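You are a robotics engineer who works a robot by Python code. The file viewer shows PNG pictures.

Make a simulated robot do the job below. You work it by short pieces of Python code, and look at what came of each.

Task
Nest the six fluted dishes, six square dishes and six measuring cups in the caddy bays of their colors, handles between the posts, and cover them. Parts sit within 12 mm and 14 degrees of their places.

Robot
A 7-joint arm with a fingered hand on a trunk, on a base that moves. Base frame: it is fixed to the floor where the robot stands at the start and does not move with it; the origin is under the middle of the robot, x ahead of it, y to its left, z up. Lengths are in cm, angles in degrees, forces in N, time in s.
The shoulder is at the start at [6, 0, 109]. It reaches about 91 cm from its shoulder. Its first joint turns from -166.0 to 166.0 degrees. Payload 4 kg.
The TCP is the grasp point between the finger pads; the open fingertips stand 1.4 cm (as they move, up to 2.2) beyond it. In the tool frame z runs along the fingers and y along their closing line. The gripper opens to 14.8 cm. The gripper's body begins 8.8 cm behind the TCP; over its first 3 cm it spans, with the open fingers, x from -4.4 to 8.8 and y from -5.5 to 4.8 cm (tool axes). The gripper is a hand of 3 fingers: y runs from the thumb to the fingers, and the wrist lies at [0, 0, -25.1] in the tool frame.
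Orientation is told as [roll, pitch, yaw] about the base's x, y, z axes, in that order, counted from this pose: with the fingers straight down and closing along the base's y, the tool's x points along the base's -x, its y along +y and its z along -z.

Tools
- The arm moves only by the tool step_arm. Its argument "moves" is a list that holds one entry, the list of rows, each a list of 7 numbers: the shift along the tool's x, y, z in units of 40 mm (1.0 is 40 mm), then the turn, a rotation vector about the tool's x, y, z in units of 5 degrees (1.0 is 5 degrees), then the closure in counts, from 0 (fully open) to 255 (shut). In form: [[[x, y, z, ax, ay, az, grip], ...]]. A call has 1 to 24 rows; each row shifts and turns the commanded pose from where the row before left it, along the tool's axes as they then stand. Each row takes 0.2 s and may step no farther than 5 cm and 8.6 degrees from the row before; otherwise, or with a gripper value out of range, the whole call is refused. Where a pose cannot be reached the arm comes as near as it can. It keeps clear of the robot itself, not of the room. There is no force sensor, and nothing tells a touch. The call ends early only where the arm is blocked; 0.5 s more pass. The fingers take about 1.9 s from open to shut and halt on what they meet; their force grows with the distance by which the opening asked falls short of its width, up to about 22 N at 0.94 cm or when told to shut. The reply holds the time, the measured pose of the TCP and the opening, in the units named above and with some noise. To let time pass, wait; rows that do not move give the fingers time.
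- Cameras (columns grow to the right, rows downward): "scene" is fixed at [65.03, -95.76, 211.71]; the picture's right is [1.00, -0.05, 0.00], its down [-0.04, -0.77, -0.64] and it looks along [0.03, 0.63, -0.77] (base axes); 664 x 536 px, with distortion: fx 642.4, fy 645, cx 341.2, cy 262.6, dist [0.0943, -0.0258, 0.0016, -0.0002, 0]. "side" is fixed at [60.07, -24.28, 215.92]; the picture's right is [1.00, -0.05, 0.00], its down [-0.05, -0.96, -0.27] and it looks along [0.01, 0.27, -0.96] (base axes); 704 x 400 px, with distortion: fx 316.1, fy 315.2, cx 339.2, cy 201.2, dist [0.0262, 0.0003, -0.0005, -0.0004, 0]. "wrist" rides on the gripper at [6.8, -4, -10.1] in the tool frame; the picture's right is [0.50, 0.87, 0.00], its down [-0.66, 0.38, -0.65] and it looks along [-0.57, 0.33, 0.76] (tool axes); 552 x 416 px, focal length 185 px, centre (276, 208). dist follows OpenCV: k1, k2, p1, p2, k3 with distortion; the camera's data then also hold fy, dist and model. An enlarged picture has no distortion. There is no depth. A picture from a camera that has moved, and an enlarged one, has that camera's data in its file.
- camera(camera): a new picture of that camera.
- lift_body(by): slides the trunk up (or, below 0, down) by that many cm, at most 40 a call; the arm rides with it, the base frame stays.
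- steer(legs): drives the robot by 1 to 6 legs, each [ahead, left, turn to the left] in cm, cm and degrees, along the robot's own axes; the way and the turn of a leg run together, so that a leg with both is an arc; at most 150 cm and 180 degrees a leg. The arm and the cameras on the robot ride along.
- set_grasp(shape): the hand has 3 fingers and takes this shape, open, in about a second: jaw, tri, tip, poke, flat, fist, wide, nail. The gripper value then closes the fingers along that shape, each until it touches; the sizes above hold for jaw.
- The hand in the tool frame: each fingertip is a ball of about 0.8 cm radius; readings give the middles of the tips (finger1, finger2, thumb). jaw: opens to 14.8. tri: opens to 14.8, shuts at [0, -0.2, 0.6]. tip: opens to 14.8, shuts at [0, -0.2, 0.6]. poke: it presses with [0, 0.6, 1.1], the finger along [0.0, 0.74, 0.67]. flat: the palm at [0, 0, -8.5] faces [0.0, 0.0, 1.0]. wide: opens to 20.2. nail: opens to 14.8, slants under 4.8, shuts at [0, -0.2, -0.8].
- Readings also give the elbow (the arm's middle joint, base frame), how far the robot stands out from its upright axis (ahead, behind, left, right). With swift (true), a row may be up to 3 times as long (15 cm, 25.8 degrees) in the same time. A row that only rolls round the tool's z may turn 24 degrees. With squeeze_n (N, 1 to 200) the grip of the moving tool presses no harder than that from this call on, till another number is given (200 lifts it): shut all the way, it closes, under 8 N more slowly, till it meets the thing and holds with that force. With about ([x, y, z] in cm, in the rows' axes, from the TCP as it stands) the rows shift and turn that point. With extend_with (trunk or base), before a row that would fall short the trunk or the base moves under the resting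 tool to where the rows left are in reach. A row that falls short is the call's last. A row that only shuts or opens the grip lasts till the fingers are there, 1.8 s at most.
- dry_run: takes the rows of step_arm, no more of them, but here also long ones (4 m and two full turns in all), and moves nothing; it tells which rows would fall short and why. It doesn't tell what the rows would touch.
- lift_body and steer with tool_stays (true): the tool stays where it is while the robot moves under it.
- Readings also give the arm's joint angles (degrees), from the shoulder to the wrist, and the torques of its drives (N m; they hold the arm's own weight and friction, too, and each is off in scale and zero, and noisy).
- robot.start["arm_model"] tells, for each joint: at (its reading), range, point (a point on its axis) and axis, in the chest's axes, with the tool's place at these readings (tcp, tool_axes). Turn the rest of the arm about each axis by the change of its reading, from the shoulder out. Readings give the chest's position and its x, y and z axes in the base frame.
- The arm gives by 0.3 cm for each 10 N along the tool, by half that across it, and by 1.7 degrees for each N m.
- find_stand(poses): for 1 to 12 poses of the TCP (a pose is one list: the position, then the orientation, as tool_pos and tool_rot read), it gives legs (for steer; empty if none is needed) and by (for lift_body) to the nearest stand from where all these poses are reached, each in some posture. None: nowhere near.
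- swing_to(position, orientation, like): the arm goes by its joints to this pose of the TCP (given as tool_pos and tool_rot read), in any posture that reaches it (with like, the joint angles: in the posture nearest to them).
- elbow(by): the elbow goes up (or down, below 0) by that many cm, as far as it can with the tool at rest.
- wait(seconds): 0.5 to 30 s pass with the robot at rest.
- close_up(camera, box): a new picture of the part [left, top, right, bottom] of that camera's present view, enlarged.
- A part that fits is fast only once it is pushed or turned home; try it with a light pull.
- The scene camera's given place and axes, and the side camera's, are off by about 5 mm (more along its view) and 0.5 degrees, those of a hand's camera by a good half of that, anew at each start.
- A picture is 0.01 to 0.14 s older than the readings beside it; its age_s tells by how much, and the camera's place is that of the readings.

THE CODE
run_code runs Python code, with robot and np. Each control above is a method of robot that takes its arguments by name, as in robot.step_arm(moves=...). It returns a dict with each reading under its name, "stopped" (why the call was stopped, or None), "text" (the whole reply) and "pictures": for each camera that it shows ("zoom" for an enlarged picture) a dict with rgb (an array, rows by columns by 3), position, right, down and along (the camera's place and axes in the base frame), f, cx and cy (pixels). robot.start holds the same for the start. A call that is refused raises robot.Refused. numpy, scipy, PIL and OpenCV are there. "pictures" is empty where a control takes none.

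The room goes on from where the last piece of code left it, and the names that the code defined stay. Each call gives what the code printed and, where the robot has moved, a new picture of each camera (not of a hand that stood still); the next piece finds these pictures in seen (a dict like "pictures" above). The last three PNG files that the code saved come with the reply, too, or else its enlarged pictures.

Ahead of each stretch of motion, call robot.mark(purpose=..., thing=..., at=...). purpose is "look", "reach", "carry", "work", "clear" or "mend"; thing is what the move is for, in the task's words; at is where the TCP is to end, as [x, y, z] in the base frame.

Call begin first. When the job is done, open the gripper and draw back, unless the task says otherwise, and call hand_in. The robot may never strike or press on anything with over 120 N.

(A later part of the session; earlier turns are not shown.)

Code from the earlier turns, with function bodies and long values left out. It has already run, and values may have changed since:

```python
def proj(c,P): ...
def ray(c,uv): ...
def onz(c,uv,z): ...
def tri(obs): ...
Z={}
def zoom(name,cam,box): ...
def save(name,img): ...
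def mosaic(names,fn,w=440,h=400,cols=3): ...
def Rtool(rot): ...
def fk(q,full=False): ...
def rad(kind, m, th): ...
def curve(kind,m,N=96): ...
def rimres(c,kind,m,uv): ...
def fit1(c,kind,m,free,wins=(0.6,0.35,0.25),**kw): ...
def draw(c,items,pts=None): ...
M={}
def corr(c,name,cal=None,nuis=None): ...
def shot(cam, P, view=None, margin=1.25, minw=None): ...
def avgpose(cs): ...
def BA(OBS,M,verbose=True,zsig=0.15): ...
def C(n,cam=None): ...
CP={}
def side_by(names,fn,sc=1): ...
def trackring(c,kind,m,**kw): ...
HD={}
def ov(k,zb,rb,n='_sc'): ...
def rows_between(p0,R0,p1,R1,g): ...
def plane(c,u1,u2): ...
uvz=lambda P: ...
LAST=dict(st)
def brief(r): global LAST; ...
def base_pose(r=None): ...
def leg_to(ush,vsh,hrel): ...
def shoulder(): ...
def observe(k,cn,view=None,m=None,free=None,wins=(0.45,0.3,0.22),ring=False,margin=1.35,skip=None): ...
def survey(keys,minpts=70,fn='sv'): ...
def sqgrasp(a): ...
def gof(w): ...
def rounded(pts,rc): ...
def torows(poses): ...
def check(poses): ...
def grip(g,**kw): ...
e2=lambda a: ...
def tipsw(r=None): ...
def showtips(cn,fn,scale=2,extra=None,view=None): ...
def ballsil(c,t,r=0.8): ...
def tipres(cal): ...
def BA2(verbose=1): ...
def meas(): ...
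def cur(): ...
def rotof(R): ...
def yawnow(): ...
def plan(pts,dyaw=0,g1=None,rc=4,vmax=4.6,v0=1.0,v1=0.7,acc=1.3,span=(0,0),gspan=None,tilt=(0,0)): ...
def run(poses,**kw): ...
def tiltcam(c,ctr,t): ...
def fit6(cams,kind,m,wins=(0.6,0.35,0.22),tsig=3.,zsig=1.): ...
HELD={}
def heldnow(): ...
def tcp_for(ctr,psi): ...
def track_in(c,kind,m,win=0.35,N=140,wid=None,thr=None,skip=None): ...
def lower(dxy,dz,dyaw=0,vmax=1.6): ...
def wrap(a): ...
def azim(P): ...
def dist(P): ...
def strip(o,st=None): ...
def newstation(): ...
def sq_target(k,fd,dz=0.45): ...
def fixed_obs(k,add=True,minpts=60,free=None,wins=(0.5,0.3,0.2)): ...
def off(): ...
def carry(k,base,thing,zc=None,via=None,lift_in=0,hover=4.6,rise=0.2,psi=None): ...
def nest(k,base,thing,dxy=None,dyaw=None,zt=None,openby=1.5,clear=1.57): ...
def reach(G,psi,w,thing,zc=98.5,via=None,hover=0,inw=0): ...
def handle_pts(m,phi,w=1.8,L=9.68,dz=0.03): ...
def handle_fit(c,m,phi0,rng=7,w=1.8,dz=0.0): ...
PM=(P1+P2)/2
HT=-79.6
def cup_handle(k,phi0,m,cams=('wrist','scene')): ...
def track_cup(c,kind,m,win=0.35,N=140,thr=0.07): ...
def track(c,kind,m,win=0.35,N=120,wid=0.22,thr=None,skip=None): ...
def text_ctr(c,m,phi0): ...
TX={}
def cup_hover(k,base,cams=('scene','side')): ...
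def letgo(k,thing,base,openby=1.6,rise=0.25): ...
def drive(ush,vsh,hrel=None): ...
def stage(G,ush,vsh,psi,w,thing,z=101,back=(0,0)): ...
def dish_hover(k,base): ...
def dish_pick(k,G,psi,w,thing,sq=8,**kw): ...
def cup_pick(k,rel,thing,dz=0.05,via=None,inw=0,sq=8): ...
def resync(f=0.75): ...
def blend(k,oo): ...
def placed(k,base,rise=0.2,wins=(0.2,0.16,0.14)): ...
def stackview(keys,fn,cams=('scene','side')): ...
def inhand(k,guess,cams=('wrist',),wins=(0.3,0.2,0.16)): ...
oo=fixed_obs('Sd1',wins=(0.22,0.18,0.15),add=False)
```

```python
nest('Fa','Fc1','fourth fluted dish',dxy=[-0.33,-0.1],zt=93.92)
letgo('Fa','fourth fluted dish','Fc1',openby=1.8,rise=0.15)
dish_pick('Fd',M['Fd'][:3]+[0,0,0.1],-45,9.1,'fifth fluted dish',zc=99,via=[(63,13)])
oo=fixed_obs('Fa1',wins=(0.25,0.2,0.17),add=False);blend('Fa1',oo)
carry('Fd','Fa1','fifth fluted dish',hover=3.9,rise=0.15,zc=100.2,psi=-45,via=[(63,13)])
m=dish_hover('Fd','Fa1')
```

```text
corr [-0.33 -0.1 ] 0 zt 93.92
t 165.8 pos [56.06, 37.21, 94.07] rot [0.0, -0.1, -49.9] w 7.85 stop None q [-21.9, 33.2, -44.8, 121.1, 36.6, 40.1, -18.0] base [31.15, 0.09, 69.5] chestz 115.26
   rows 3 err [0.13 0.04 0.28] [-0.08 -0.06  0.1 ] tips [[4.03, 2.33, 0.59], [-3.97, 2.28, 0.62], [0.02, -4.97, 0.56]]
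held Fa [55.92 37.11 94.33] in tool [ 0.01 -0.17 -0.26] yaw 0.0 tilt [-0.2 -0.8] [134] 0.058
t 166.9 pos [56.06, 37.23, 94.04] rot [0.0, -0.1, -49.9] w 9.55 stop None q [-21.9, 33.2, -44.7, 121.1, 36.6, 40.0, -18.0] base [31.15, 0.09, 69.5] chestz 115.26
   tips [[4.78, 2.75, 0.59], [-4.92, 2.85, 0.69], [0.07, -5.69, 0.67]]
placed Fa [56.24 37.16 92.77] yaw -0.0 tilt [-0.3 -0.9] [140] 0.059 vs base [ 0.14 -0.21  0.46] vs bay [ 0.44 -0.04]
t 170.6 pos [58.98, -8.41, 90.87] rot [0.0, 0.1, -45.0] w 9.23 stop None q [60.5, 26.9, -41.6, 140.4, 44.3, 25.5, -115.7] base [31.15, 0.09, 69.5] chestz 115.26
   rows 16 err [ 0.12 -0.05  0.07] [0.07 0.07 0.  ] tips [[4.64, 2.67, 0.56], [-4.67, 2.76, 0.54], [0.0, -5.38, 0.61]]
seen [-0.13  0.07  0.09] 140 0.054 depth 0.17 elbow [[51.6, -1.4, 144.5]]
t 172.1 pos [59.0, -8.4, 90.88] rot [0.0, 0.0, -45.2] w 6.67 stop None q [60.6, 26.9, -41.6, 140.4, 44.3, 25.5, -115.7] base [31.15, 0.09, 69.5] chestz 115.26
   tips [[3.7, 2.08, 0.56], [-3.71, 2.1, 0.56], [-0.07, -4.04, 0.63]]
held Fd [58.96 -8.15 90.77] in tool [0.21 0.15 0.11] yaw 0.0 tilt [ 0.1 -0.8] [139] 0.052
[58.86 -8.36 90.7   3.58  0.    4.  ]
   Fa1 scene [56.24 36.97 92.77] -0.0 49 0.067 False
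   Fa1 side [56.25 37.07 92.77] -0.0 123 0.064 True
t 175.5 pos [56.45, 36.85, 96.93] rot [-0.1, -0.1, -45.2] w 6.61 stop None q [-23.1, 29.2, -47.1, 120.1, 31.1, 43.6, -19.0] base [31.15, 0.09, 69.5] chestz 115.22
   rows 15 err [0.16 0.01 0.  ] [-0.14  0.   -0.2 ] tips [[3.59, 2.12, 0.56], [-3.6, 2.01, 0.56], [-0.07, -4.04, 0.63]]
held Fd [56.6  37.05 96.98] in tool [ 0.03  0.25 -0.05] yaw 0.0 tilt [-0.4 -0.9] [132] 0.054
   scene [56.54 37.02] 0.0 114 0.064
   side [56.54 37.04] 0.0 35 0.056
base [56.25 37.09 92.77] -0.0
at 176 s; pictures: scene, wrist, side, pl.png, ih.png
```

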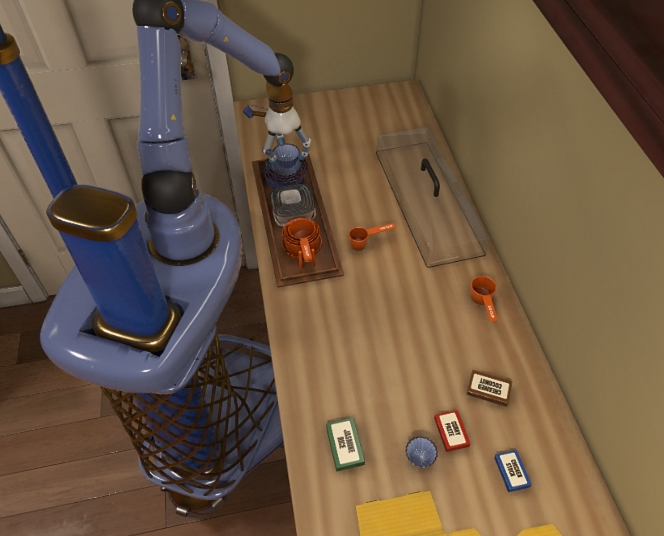

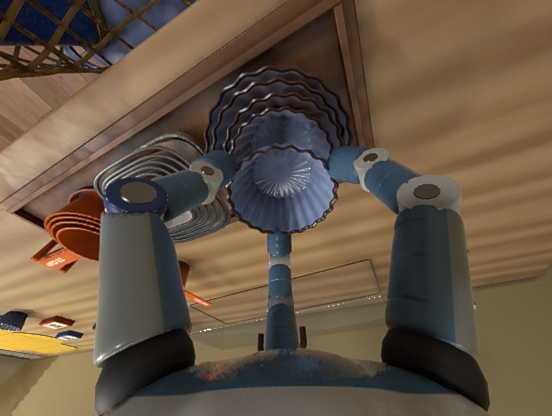

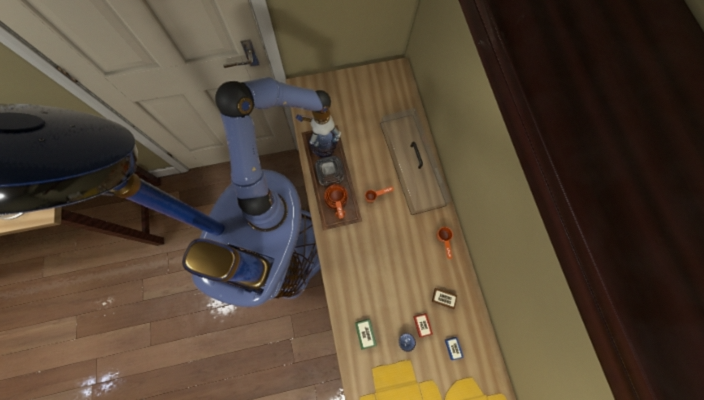

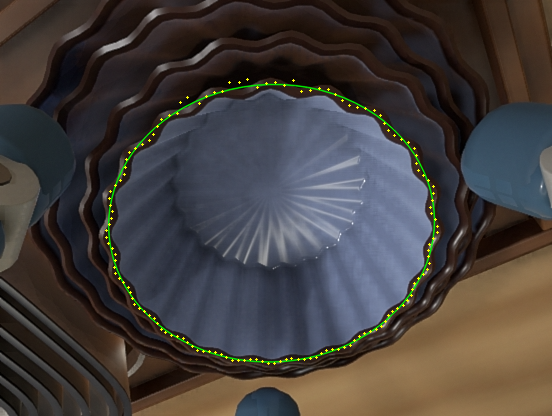

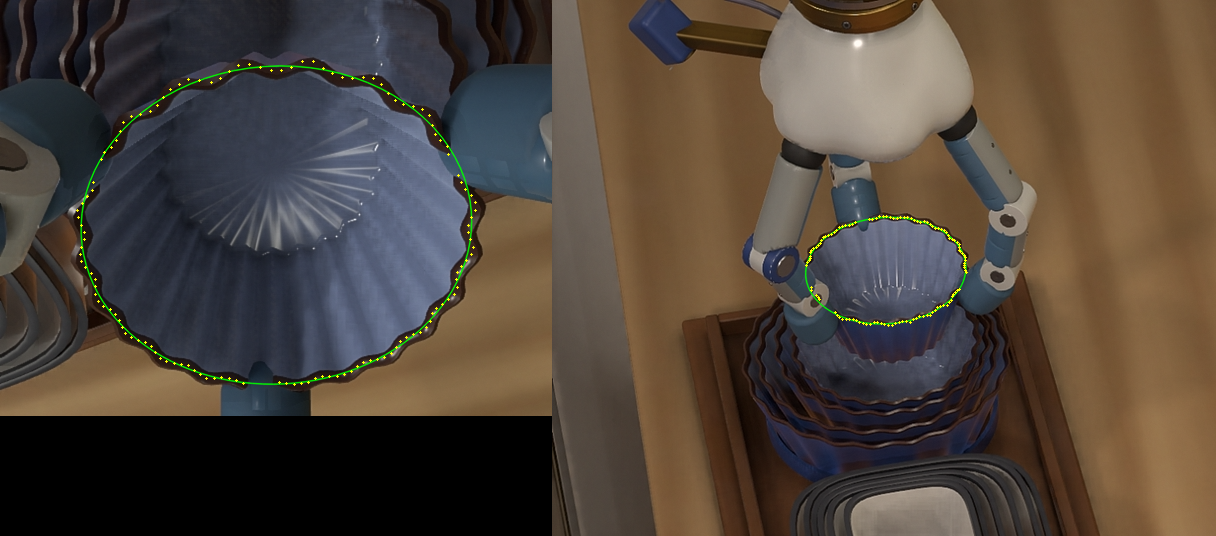

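```python
M['Fa1'][:3]=[56.25,37.12,92.65]
nest('Fd','Fa1','fifth fluted dish',dxy=[-0.62,0.1],zt=94.22)
letgo('Fd','fifth fluted dish','Fa1',openby=1.8,rise=0.2)
stage(M['C13'][:3],35.7,-14,HD['C13']+30,7.5,'1/3 cup',z=101.5,back=(6,0))
resync(0.5)
print([ (k,round(dist(M[k]),1)) for k in ('C13','C14','Ff','Fe1','C231')])
for k in ('Fd1','C121','C13','C14','Ff'): print(k,M[k][:2].round(2));oo=fixed_obs(k,wins=(0.25,0.2,0.16),add=False);blend(k,oo) if k=='Fd1' else None
wv=robot.camera(camera='wrist')['pictures']['wrist'];o=observe('C13','wrist',wv);print(o['m'].round(2),len(o['uv']))
```

```text
corr [-0.62  0.1 ] 0 zt 94.22
t 176.7 pos [55.95, 37.07, 94.3] rot [0.0, 0.0, -45.2] w 6.61 stop None q [-21.0, 31.9, -43.4, 121.4, 34.6, 39.7, -21.2] base [31.15, 0.09, 69.5] chestz 115.21
   rows 4 err [0.28 0.13 0.08] [ 0.   0.  -0.2] tips [[3.59, 2.12, 0.56], [-3.6, 2.01, 0.56], [-0.07, -4.04, 0.63]]
held Fd [56.04 37.19 94.18] in tool [0.02 0.15 0.12] yaw 0.0 tilt [-0.3 -0.8] [133] 0.055
t 177.9 pos [55.95, 37.05, 94.35] rot [0.0, 0.0, -45.2] w 8.37 stop None q [-21.0, 31.8, -43.5, 121.4, 34.6, 39.7, -21.2] base [31.15, 0.09, 69.5] chestz 115.21
   tips [[4.34, 2.53, 0.64], [-4.31, 2.52, 0.52], [-0.05, -5.01, 0.54]]
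placed Fd [56.45 37.58 92.82] yaw -0.0 tilt [-0.4 -0.3] [140] 0.054 vs base [0.2  0.46 0.17] vs bay [0.64 0.38]
t 181.2 pos [93.02, 8.42, 101.57] rot [-0.3, 0.1, -57.4] w 7.55 stop None q [46.3, 56.9, -45.6, 59.8, 37.8, 76.8, -48.7] base [31.15, 0.09, 69.5] chestz 115.04
   rows 14 err [ 0.08 -0.03  0.07] [-0.08  0.31  0.16] tips [[4.09, 2.35, 0.6], [-4.03, 2.27, 0.58], [-0.05, -4.62, 0.56]]
t 182.9 pos [96.93, -6.26, 101.54] rot [-0.1, 0.0, -57.5] w 7.55 stop None q [46.1, 56.7, -45.6, 60.1, 37.9, 76.5, -48.8] base [35.14, -14.6, 69.7] chestz 115.16
leg [-12.3  -8.8   0. ] shoulder [[35.6, -14.1, 115.2]] heading 61.2 cmd-meas [-0.07 -0.04 -0.04] -0.11
[('C13', np.float64(65.7)), ('C14', np.float64(42.9)), ('Ff', np.float64(58.3)), ('Fe1', np.float64(49.3)), ('C231', np.float64(31.4))]
Fd1 [56.45 37.58]
   Fd1 scene [56.45 37.58 92.82] -0.0 0 9 False
   Fd1 side [56.42 37.61 92.82] -0.0 119 0.05 True
C121 [60.42 12.87]
   C121 scene [60.41 12.85 93.39] -0.0 140 0.009 True
   C121 side [60.42 12.87 93.39] -0.0 39 0.01 False
C13 [102.9   -5.34]
   C13 scene [102.94  -5.31  91.41] 0.0 140 0.007 True
   C13 side [103.05  -5.36  91.41] 0.0 15 0.014 False
C14 [74.68 12.22]
   C14 scene [74.68 12.23 91.38] 0.0 140 0.013 True
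   C14 side [74.68 12.22 91.38] 0.0 0 9 False
Ff [ 83.51 -44.3 ]
   Ff scene [ 83.49 -44.3   90.55] 0.0 134 0.053 True
   Ff side [ 83.54 -44.3   90.55] 0.0 140 0.047 True
[103.05  -5.31  91.41   2.81   0.     4.  ] 140
at 183 s; pictures: scene, wrist, side, pl.png
```

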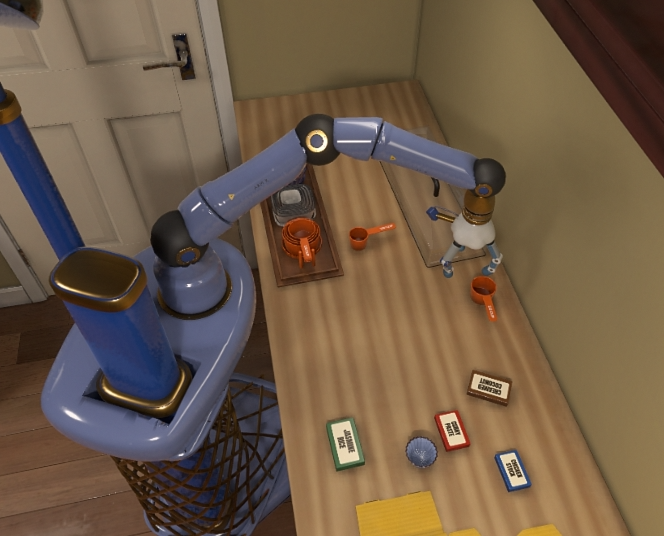

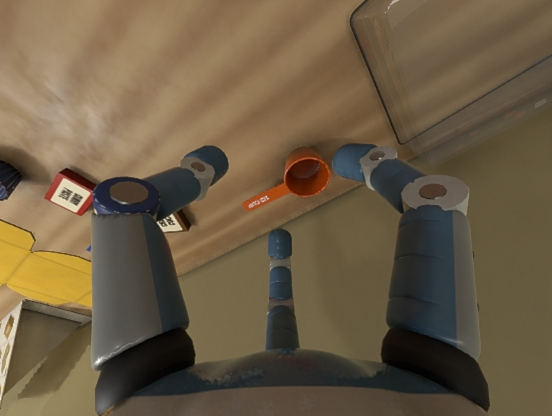

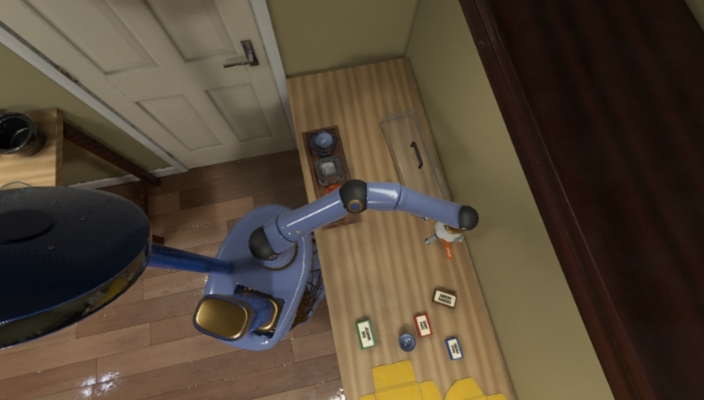

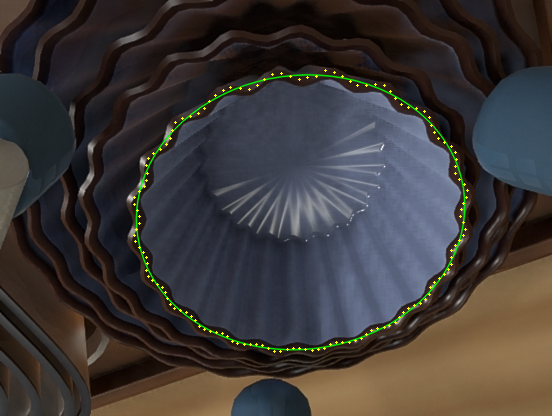

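```python
M['C13'][:2]=[102.98,-5.32];k='C13'
G=M[k][:3]+[0,0,0.05];robot.mark(purpose='reach',thing='1/3 cup',at=[float(v) for v in G])
run(plan([G+[0,0,6]-0.5*e2(azim(G)),G],HD[k]+30-yawnow(),None,rc=[(4,3)],span=(0,5),v1=0.4,acc=1.0))
wv=robot.camera(camera='wrist')['pictures']['wrist'];o=observe(k,'wrist',wv);dd=LAST['tool_pos'][2]-M[k][2];print('seen',(o['m']-M[k])[:2].round(2),len(o['uv']),round(o['e'],3),'depth',round(dd,2))
assert np.abs((o['m']-M[k])[:2]).max()<0.5 and dd<0.45
grip(255,squeeze_n=5)
m,ims=inhand(k,M[k],wins=(0.5,0.3,0.2));assert HELD['c'][2]<0.6
res=cup_handle(k,HD[k],m,cams=('wrist',));ph=np.mean(res['wrist'][1]);assert abs(ph-HD[k])<4
HELD['h']=ph-LAST['tool_rot'][2]
carry('C13','C121','1/3 cup',hover=4.5,rise=0.3,psi=HT-HELD['h'],zc=100.3,lift_in=1.6,via=[(80,0)])
m,res=cup_hover('C13','C121')
```

```text
t 184.6 pos [103.03, -5.5, 91.58] rot [-0.1, 0.0, -57.5] w 7.55 stop None q [58.0, 78.5, -40.5, 27.2, 40.2, 80.7, -38.5] base [35.14, -14.57, 69.7] chestz 115.16
   rows 6 err [ 0.05 -0.18  0.12] [-0.05  0.08  0.06] tips [[4.09, 2.35, 0.6], [-4.03, 2.27, 0.58], [-0.05, -4.62, 0.56]]
seen [-0.14 -0.  ] 140 0.019 depth 0.17
t 186.0 pos [103.03, -5.53, 91.56] rot [-0.1, 0.0, -57.5] w 5.35 stop None q [57.9, 78.5, -40.5, 27.2, 40.2, 80.7, -38.5] base [35.14, -14.58, 69.7] chestz 115.16
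   tips [[2.99, 1.86, 0.58], [-2.94, 1.71, 0.62], [0.01, -3.37, 0.62]]
held C13 [102.96  -5.43  91.4 ] in tool [ 0.12 -0.01  0.16] yaw -0.0 tilt [-0.4 -0.5] [140] 0.017
  handle wrist [102.96  -5.43] -88.6 [-88.9 -88.9] 1.2
t 189.5 pos [60.44, 12.71, 98.25] rot [-0.1, -0.2, -48.0] w 5.35 stop None q [-24.1, 17.5, -55.7, 133.7, 23.1, 38.6, -21.3] base [35.14, -14.58, 69.7] chestz 115.14
   rows 15 err [-0.07 -0.07 -0.09] [-0.22 -0.06  0.2 ] tips [[2.99, 1.86, 0.58], [-2.94, 1.71, 0.62], [0.01, -3.37, 0.62]]
held C13 [60.36 12.75 98.37] in tool [ 0.08 -0.03 -0.12] yaw -0.0 tilt [-0.1 -1.1] [138] 0.017
   scene [60.39 12.74] 136 text r 0.0 handle -79.2 off the gap middle 0.25
   side [60.4  12.77] 54 text r 0.06 handle -79.3 off the gap middle 0.26
base [60.42 12.87 93.39] expected handle -79.4
at 189 s; pictures: scene, wrist, side, ih.png
```

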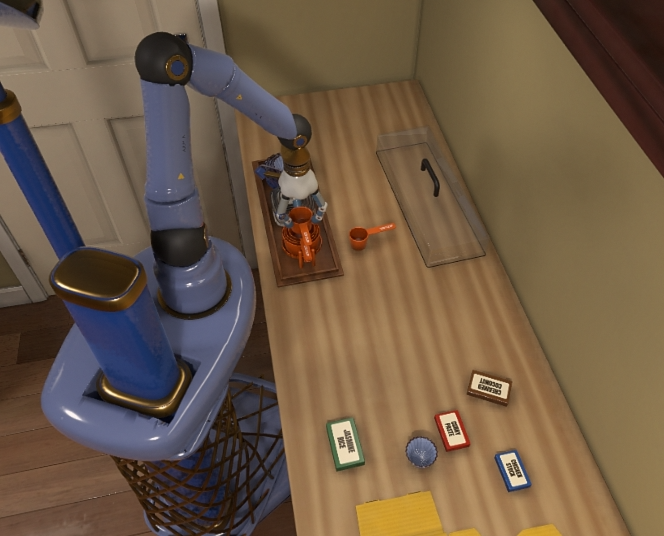

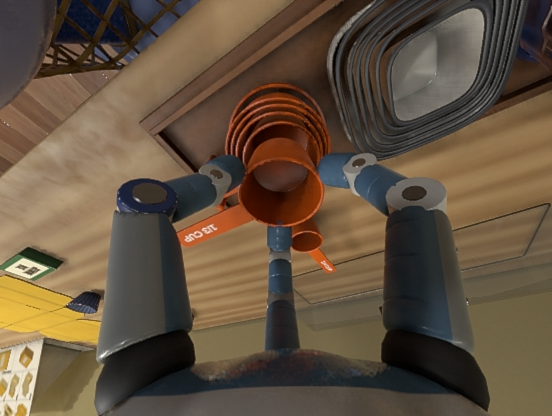

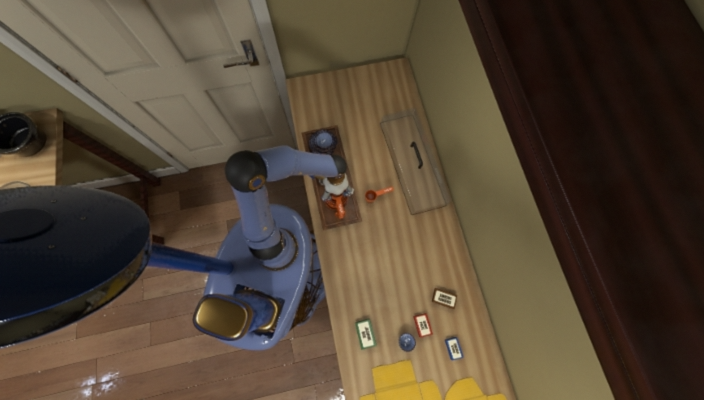

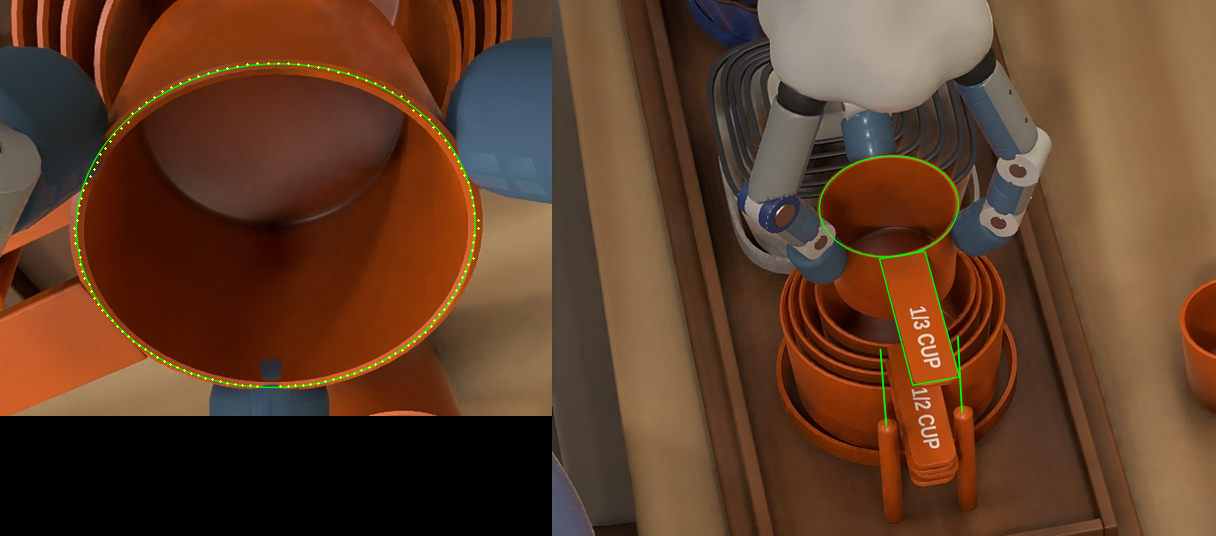

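```python
nest('C13','C121','1/3 cup',dxy=[-0.11,0.0],dyaw=-1.5,zt=94.95)
letgo('C13','1/3 cup','C121',openby=1.4,rise=0.29)
def handle_check(k):
    m=M[k+'1'];c=corr(shot('scene',np.vstack([curve('C',M['C11'])[0],handle_pts(m,HT)]),None,1.1),'scene')
    r,l,P=text_ctr(c,m,HT);ph=HT+np.degrees((l-TX[k][1])/r);print(k,'handle',round(ph,1),'off the gap middle',round((m[:3]+7.46*e2(ph)-PM)@e2(HT+90),2));save('hc',c['rgb'])
handle_check('C13')
HD['C14']=15.3
cup_pick('C14',30,'1/4 cup',sq=5)
oo=fixed_obs('C131',wins=(0.2,0.16,0.14),add=False);blend('C131',oo)
carry('C14','C131','1/4 cup',hover=4.4,rise=0.3,psi=HT-HELD['h'],zc=100.3)
m,res=cup_hover('C14','C131')
```

```text
corr [-0.11  0.  ] -1.5 zt 94.95
t 190.8 pos [60.2, 12.78, 95.21] rot [-0.2, -0.1, -49.7] w 5.35 stop None q [-18.1, 22.4, -49.4, 135.0, 30.8, 34.0, -26.3] base [35.14, -14.58, 69.7] chestz 115.14
   rows 4 err [-0.2  -0.    0.17] [-0.21  0.09 -0.  ] tips [[2.99, 1.86, 0.58], [-2.94, 1.71, 0.62], [0.01, -3.37, 0.62]]
held C13 [60.35 12.9  95.18] in tool [-0.01  0.19  0.03] yaw -0.0 tilt [-0.2 -1. ] [139] 0.015
t 191.9 pos [60.22, 12.79, 95.17] rot [-0.2, -0.1, -49.7] w 6.6 stop None q [-18.0, 22.5, -49.3, 135.0, 30.9, 34.0, -26.4] base [35.14, -14.58, 69.7] chestz 115.14
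   tips [[3.6, 2.14, 0.58], [-3.6, 1.94, 0.51], [-0.02, -4.12, 0.59]]
placed C13 [60.45 12.92 93.6 ] yaw -0.0 tilt [-0.2 -0.7] [140] 0.014 vs base [0.03 0.05 0.21] vs bay [0.18 0.29]
C13 handle -81.9 off the gap middle -0.02
t 195.8 pos [74.68, 12.09, 91.51] rot [-0.2, 0.0, 45.4] w 6.67 stop None q [21.4, 35.6, -22.9, 112.5, 22.3, 36.2, -124.6] base [35.14, -14.58, 69.7] chestz 115.2
   rows 17 err [ 0.   -0.13  0.08] [-0.14 -0.14  0.1 ] tips [[3.6, 2.14, 0.58], [-3.6, 1.94, 0.51], [-0.02, -4.12, 0.59]]
seen [-0.11  0.14] 140 0.022 depth 0.13
t 197.1 pos [74.64, 12.08, 91.51] rot [-0.2, -0.2, 45.3] w 4.22 stop None q [21.4, 35.5, -22.9, 112.6, 22.3, 36.1, -124.6] base [35.14, -14.58, 69.7] chestz 115.2
   tips [[2.6, 1.54, 0.55], [-2.55, 1.48, 0.57], [0.06, -3.05, 0.57]]
held C14 [74.45 12.31 91.31] in tool [-0.02  0.3   0.2 ] yaw 0.0 tilt [ 1.5 -0.3] [139] 0.029
[74.68 12.22 91.38  2.37  0.    4.  ]
  handle wrist [74.45 12.31] 15.9 [15.5 16.3] 1.19
   C131 scene [60.4  12.87 93.6 ] -0.0 140 0.008 True
   C131 side [60.4  12.84 93.6 ] -0.0 140 0.019 True
t 200.8 pos [60.19, 12.53, 98.6] rot [-0.2, 0.3, -50.4] w 4.36 stop None q [-22.1, 15.4, -53.2, 134.1, 20.4, 38.4, -16.4] base [35.14, -14.58, 69.7] chestz 115.12
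   rows 16 err [ 0.02 -0.17  0.1 ] [0.1  0.35 0.1 ] tips [[2.6, 1.54, 0.55], [-2.53, 1.55, 0.59], [0.06, -3.05, 0.57]]
held C14 [60.17 12.61 98.51] in tool [0.07 0.04 0.09] yaw 0.0 tilt [ 0.2 -1.9] [140] 0.018
   scene [60.04 12.65] 140 text r 0.09 handle -80.3 off the gap middle -0.26
   side [60.17 12.61] 48 text r 0.08 handle -81.2 off the gap middle -0.24
base [60.41 12.87 93.6 ] expected handle -79.5
at 201 s; pictures: scene, wrist, side, pl.png, hc.png, ih.png
```

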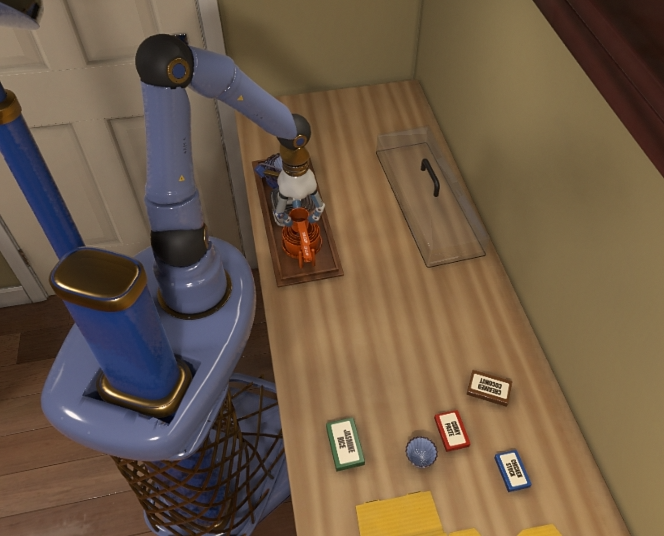

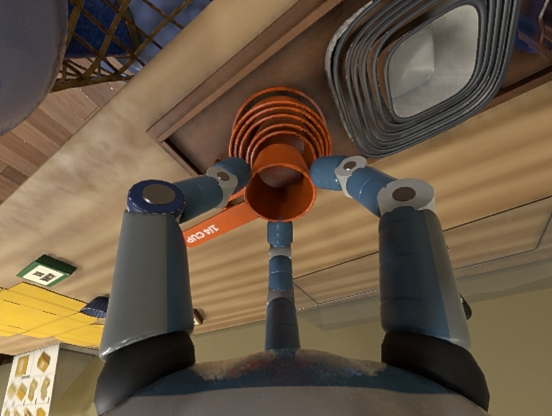

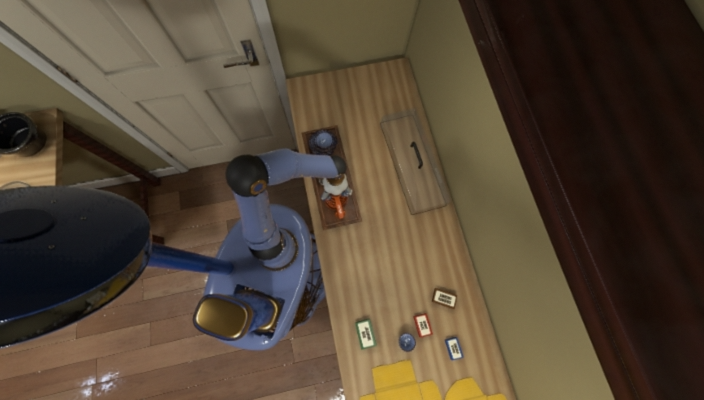

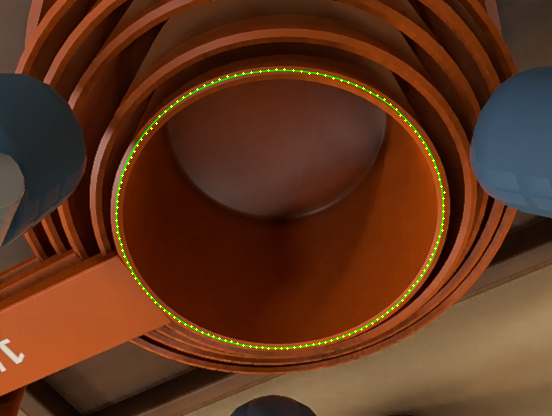

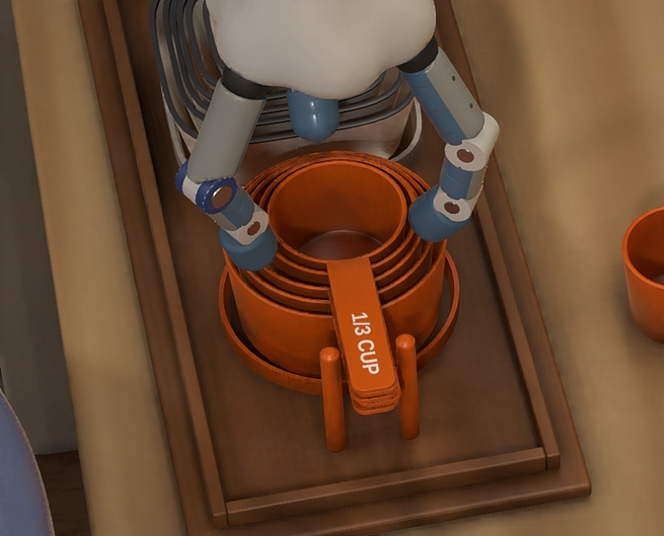

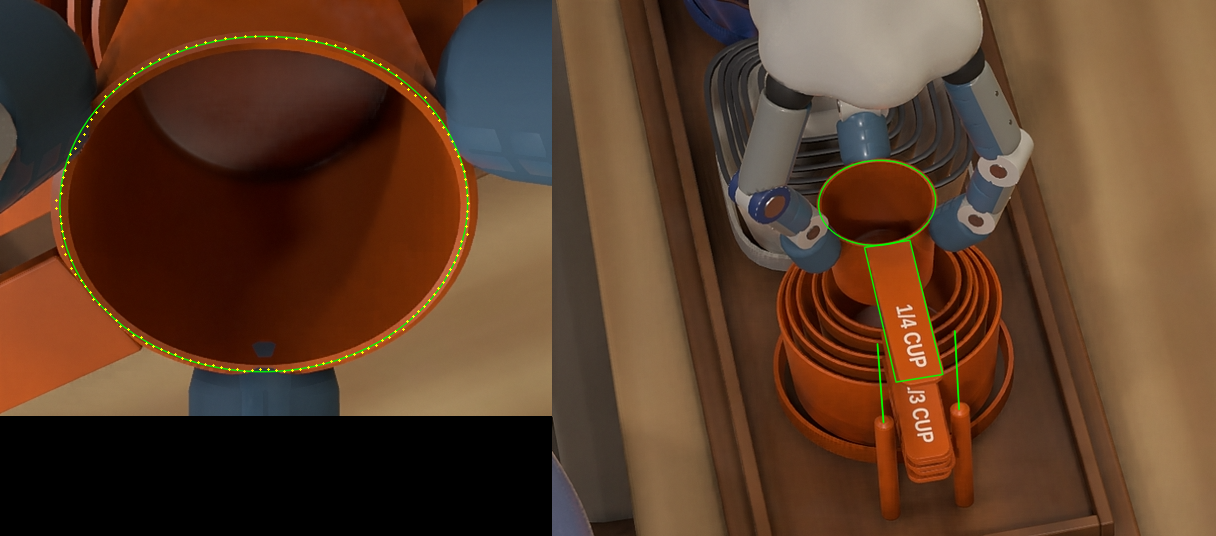

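```python
nest('C14','C131','1/4 cup',dxy=[0.2,0.17],dyaw=0.0,zt=95.18)
letgo('C14','1/4 cup','C131',openby=1.4,rise=0.29)
handle_check('C14')
a,b=C('Ff_sc'),C('Ff_si')
print('box corner',tri([(a,(1262-880+112,572-400+68)),(b,(1199-880+132,421-300+48))]),M['Ff'][:3])
print(onz(b,[(1199-880+132,421-300+48),(1165-880+132,305-300+48),(1272-880+132,404-300+48)],88.8).round(1))
```

```text
corr [0.2  0.17] 0.0 zt 95.18
t 202.1 pos [60.33, 12.72, 95.11] rot [-0.3, 0.2, -50.3] w 4.38 stop None q [-15.1, 21.3, -46.2, 135.1, 29.0, 33.4, -24.2] base [35.14, -14.58, 69.7] chestz 115.12
   rows 4 err [-0.04 -0.15  0.03] [-0.04  0.36  0.2 ] tips [[2.6, 1.54, 0.55], [-2.53, 1.55, 0.59], [0.06, -3.05, 0.57]]
held C14 [60.19 12.72 95.01] in tool [ 0.09 -0.11  0.1 ] yaw -0.0 tilt [-0.1 -1.5] [140] 0.018
t 203.2 pos [60.34, 12.73, 95.12] rot [-0.2, 0.2, -50.3] w 5.69 stop None q [-15.1, 21.3, -46.2, 135.1, 29.0, 33.4, -24.2] base [35.14, -14.58, 69.7] chestz 115.12
   tips [[3.23, 1.92, 0.58], [-3.21, 1.91, 0.56], [0.05, -3.76, 0.59]]
placed C14 [60.34 12.78 93.81] yaw 0.0 tilt [-0.6 -1. ] [140] 0.015 vs base [-0.07 -0.09  0.21] vs bay [0.08 0.16]
C14 handle -80.7 off the gap middle 0.02
box corner (array([ 89.02202168, -42.95003574,  89.07917994]), [np.float64(0.05290335353102724), np.float64(0.0529033535310659)]) [ 83.50703249 -44.2966973   90.55211725]
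[[ 89.  -43.   88.8]
 [ 87.7 -36.1  88.8]
 [ 93.7 -42.2  88.8]]
at 203 s; pictures: scene, wrist, side, pl.png, hc.png
```

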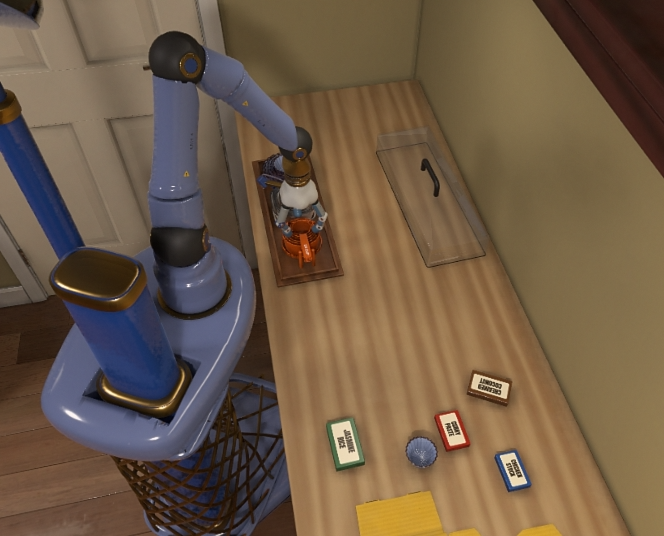

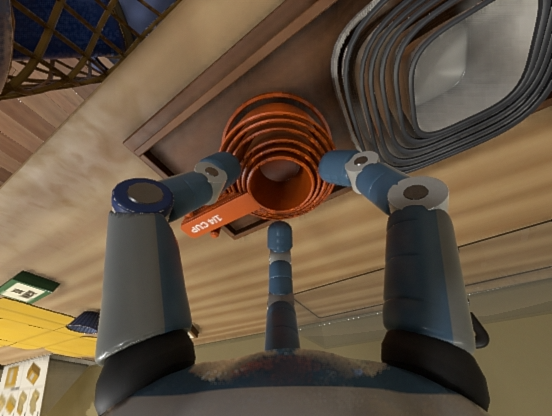

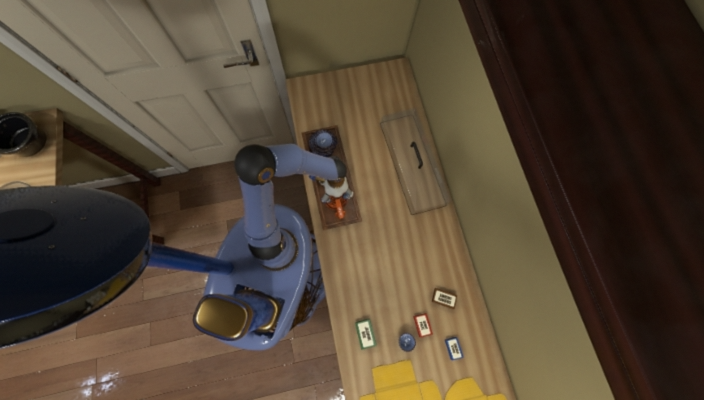

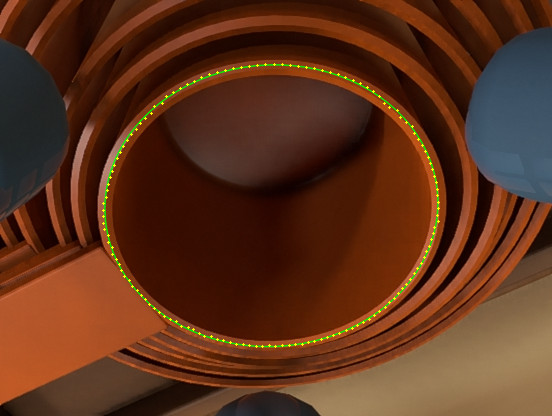

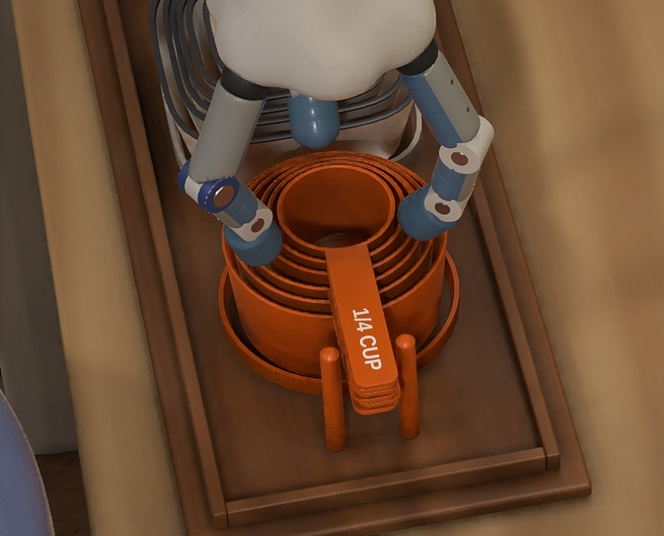

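```python
dish_pick('Ff',M['Ff'][:3]+[0,0,0.08],-55,7.8,'smallest fluted dish',zc=99,sq=5)
oo=fixed_obs('Fd1',wins=(0.25,0.2,0.17),add=False);blend('Fd1',oo)
carry('Ff','Fd1','smallest fluted dish',hover=3.9,rise=0.18,zc=99.5,psi=85,via=[(70,5)])
m=dish_hover('Ff','Fd1');print(M['Fr'])
```

```text
t 207.5 pos [83.61, -44.44, 90.68] rot [-0.1, 0.4, -54.6] w 7.64 stop None q [85.3, 62.9, -41.5, 68.9, 41.4, 63.1, -95.2] base [35.14, -14.58, 69.7] chestz 115.2
   rows 19 err [ 0.1  -0.14  0.05] [0.27 0.31 0.4 ] tips [[3.96, 2.27, 0.61], [-3.99, 2.18, 0.62], [0.03, -4.63, 0.61]]
seen [-0.08 -0.11  0.18] 139 0.055 depth 0.13 elbow [[63.0, -28.9, 128.0]]
t 208.8 pos [83.62, -44.43, 90.71] rot [-0.1, 0.2, -54.7] w 5.43 stop None q [85.3, 62.8, -41.5, 69.0, 41.5, 63.1, -95.2] base [35.14, -14.58, 69.7] chestz 115.2
   tips [[3.17, 1.83, 0.63], [-3.17, 1.8, 0.65], [-0.01, -3.53, 0.6]]
held Ff [ 83.74 -44.41  90.75] in tool [-0.05  0.11 -0.04] yaw -0.0 tilt [0.1 0.9] [139] 0.052
[ 83.51 -44.3   90.55   2.98   0.     4.  ]
   Fd1 scene [56.42 37.64 92.82] -0.0 132 0.073 True
   Fd1 side [56.42 37.59 92.82] -0.0 125 0.055 True
t 214.6 pos [56.47, 37.33, 96.96] rot [0.0, 0.0, 85.1] w 5.47 stop None q [-3.2, 36.5, -7.1, 93.7, 5.4, 50.1, -111.6] base [35.14, -14.57, 69.7] chestz 115.18
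   rows 25 err [-0.06 -0.22  0.1 ] [0.  0.  0.1] tips [[3.12, 1.7, 0.59], [-3.12, 1.75, 0.45], [0.01, -3.45, 0.6]]
held Ff [56.32 37.51 97.08] in tool [-0.17  0.16 -0.12] yaw -0.0 tilt [ 0.3 -0.1] [127] 0.053
   scene [56.38 37.66] -0.0 117 0.059
   side [56.37 37.63] -0.0 10 0.062
base [56.42 37.61 92.82] -0.0
[55.80359282 37.20030559 88.8606337   5.28530556  0.          4.        ]
at 215 s; pictures: scene, wrist, side, ih.png
```

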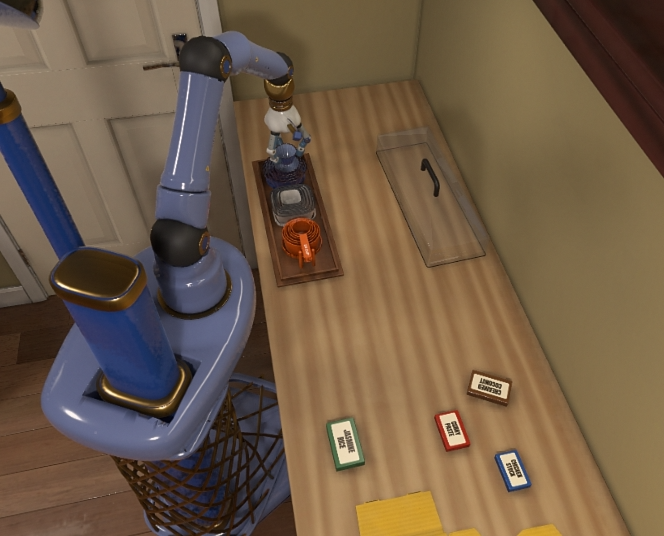

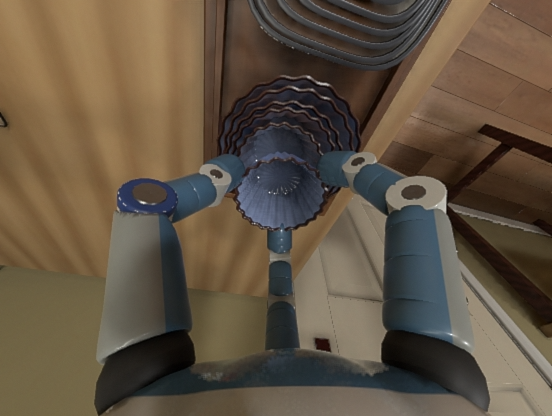

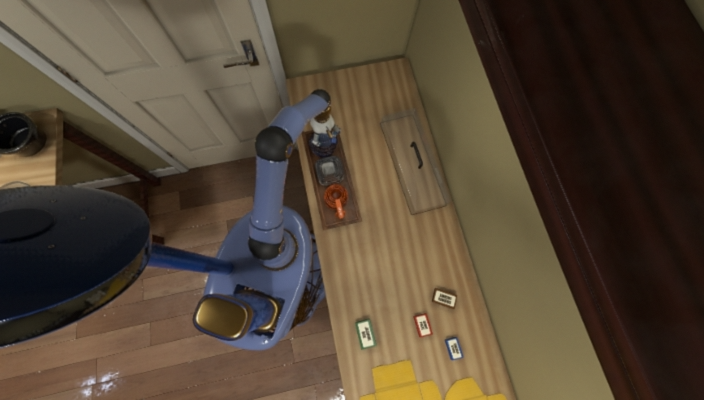

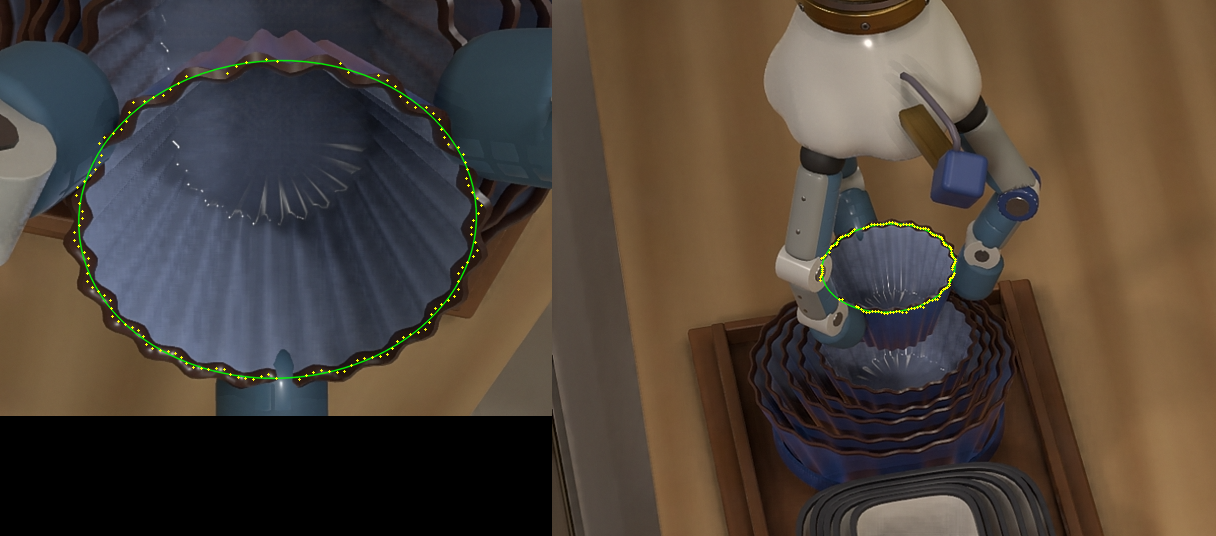

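```python
nest('Ff','Fd1','smallest fluted dish',dxy=[-0.1,-0.22],zt=94.42)
letgo('Ff','smallest fluted dish','Fd1',openby=1.8,rise=0.18)
a,b,w=C('lid_sc'),C('lid_si'),C('lid_w')
pts={'lFL':[(a,(141,119)),(b,(243,72)),(w,(439,174))],'lFR':[(a,(306,89)),(b,(347,46))],'lNR':[(a,(498,455)),(b,(451,335)),(w,(76,183))],'lNL':[(a,(308,494)),(b,(343,364)),(w,(70,109))],
'hF0':[(a,(294,176)),(b,(342,146)),(w,(288,232))],'hN0':[(a,(336,259)),(b,(367,213)),(w,(205,219))],'hmid':[(a,(320,183)),(b,(360,170)),(w,(243,255))]}
for k,o in pts.items():
    P,e=tri(o);CP[k]=P; print(k,P.round(2),np.round(e,2))
def around(P,r): return np.array(P)+r*np.array([[-1,-1,-1],[1,1,1],[1,-1,0],[-1,1,0]])
for n,P in (('lh',CP['hmid']-[0,0,2]),('ln',(CP['lNL']+CP['lNR'])/2+[0,2,2]),('lf',(CP['lFL']+CP['lFR'])/2+[0,-2,2])):
    Z[n+'_sc']=shot('scene',around(P,8),None,1.0);Z[n+'_si']=shot('side',around(P,8),None,1.0);side_by([n+'_sc',n+'_si'],n)
```

```text
corr [-0.1  -0.22] 0 zt 94.42
t 215.5 pos [56.4, 37.2, 94.4] rot [-0.1, -0.1, 85.1] w 5.47 stop None q [-3.8, 38.8, -7.9, 95.0, 6.7, 46.6, -112.6] base [35.14, -14.58, 69.7] chestz 115.18
   rows 3 err [-0.03 -0.13  0.08] [ 0.09 -0.11  0.1 ] tips [[3.02, 1.67, 0.7], [-3.19, 1.67, 0.48], [0.01, -3.45, 0.6]]
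held Ff [56.31 37.32 94.72] in tool [-0.11  0.1  -0.32] yaw 0.0 tilt [0.  0.2] [124] 0.055
t 216.7 pos [56.39, 37.2, 94.39] rot [-0.1, -0.1, 85.1] w 7.18 stop None q [-3.8, 38.8, -7.9, 95.0, 6.7, 46.5, -112.6] base [35.14, -14.58, 69.7] chestz 115.18
   tips [[3.72, 2.13, 0.65], [-3.89, 2.25, 0.45], [0.04, -4.42, 0.59]]
placed Ff [56.54 37.14 93.23] yaw -0.0 tilt [0.6 0.4] [133] 0.053 vs base [ 0.12 -0.47  0.41] vs bay [ 0.74 -0.06]
lFL [82.07 47.87 86.97] [0.05 0.14 0.1 ]
lFR [97.28 50.86 87.4 ] [0.12 0.12]
lNR [106.43   7.34  87.38] [0.05 0.11 0.11]
lNL [91.44  4.07 87.46] [0.14 0.12 0.05]
hF0 [93.15 32.38 93.9 ] [0.02 0.1  0.1 ]
hN0 [95.32 22.65 93.88] [0.05 0.06 0.02]
hmid [94.19 27.49 97.51] [0.07 0.31 0.27]
at 217 s; pictures: scene, wrist, side, lh.png, ln.png, lf.png
```

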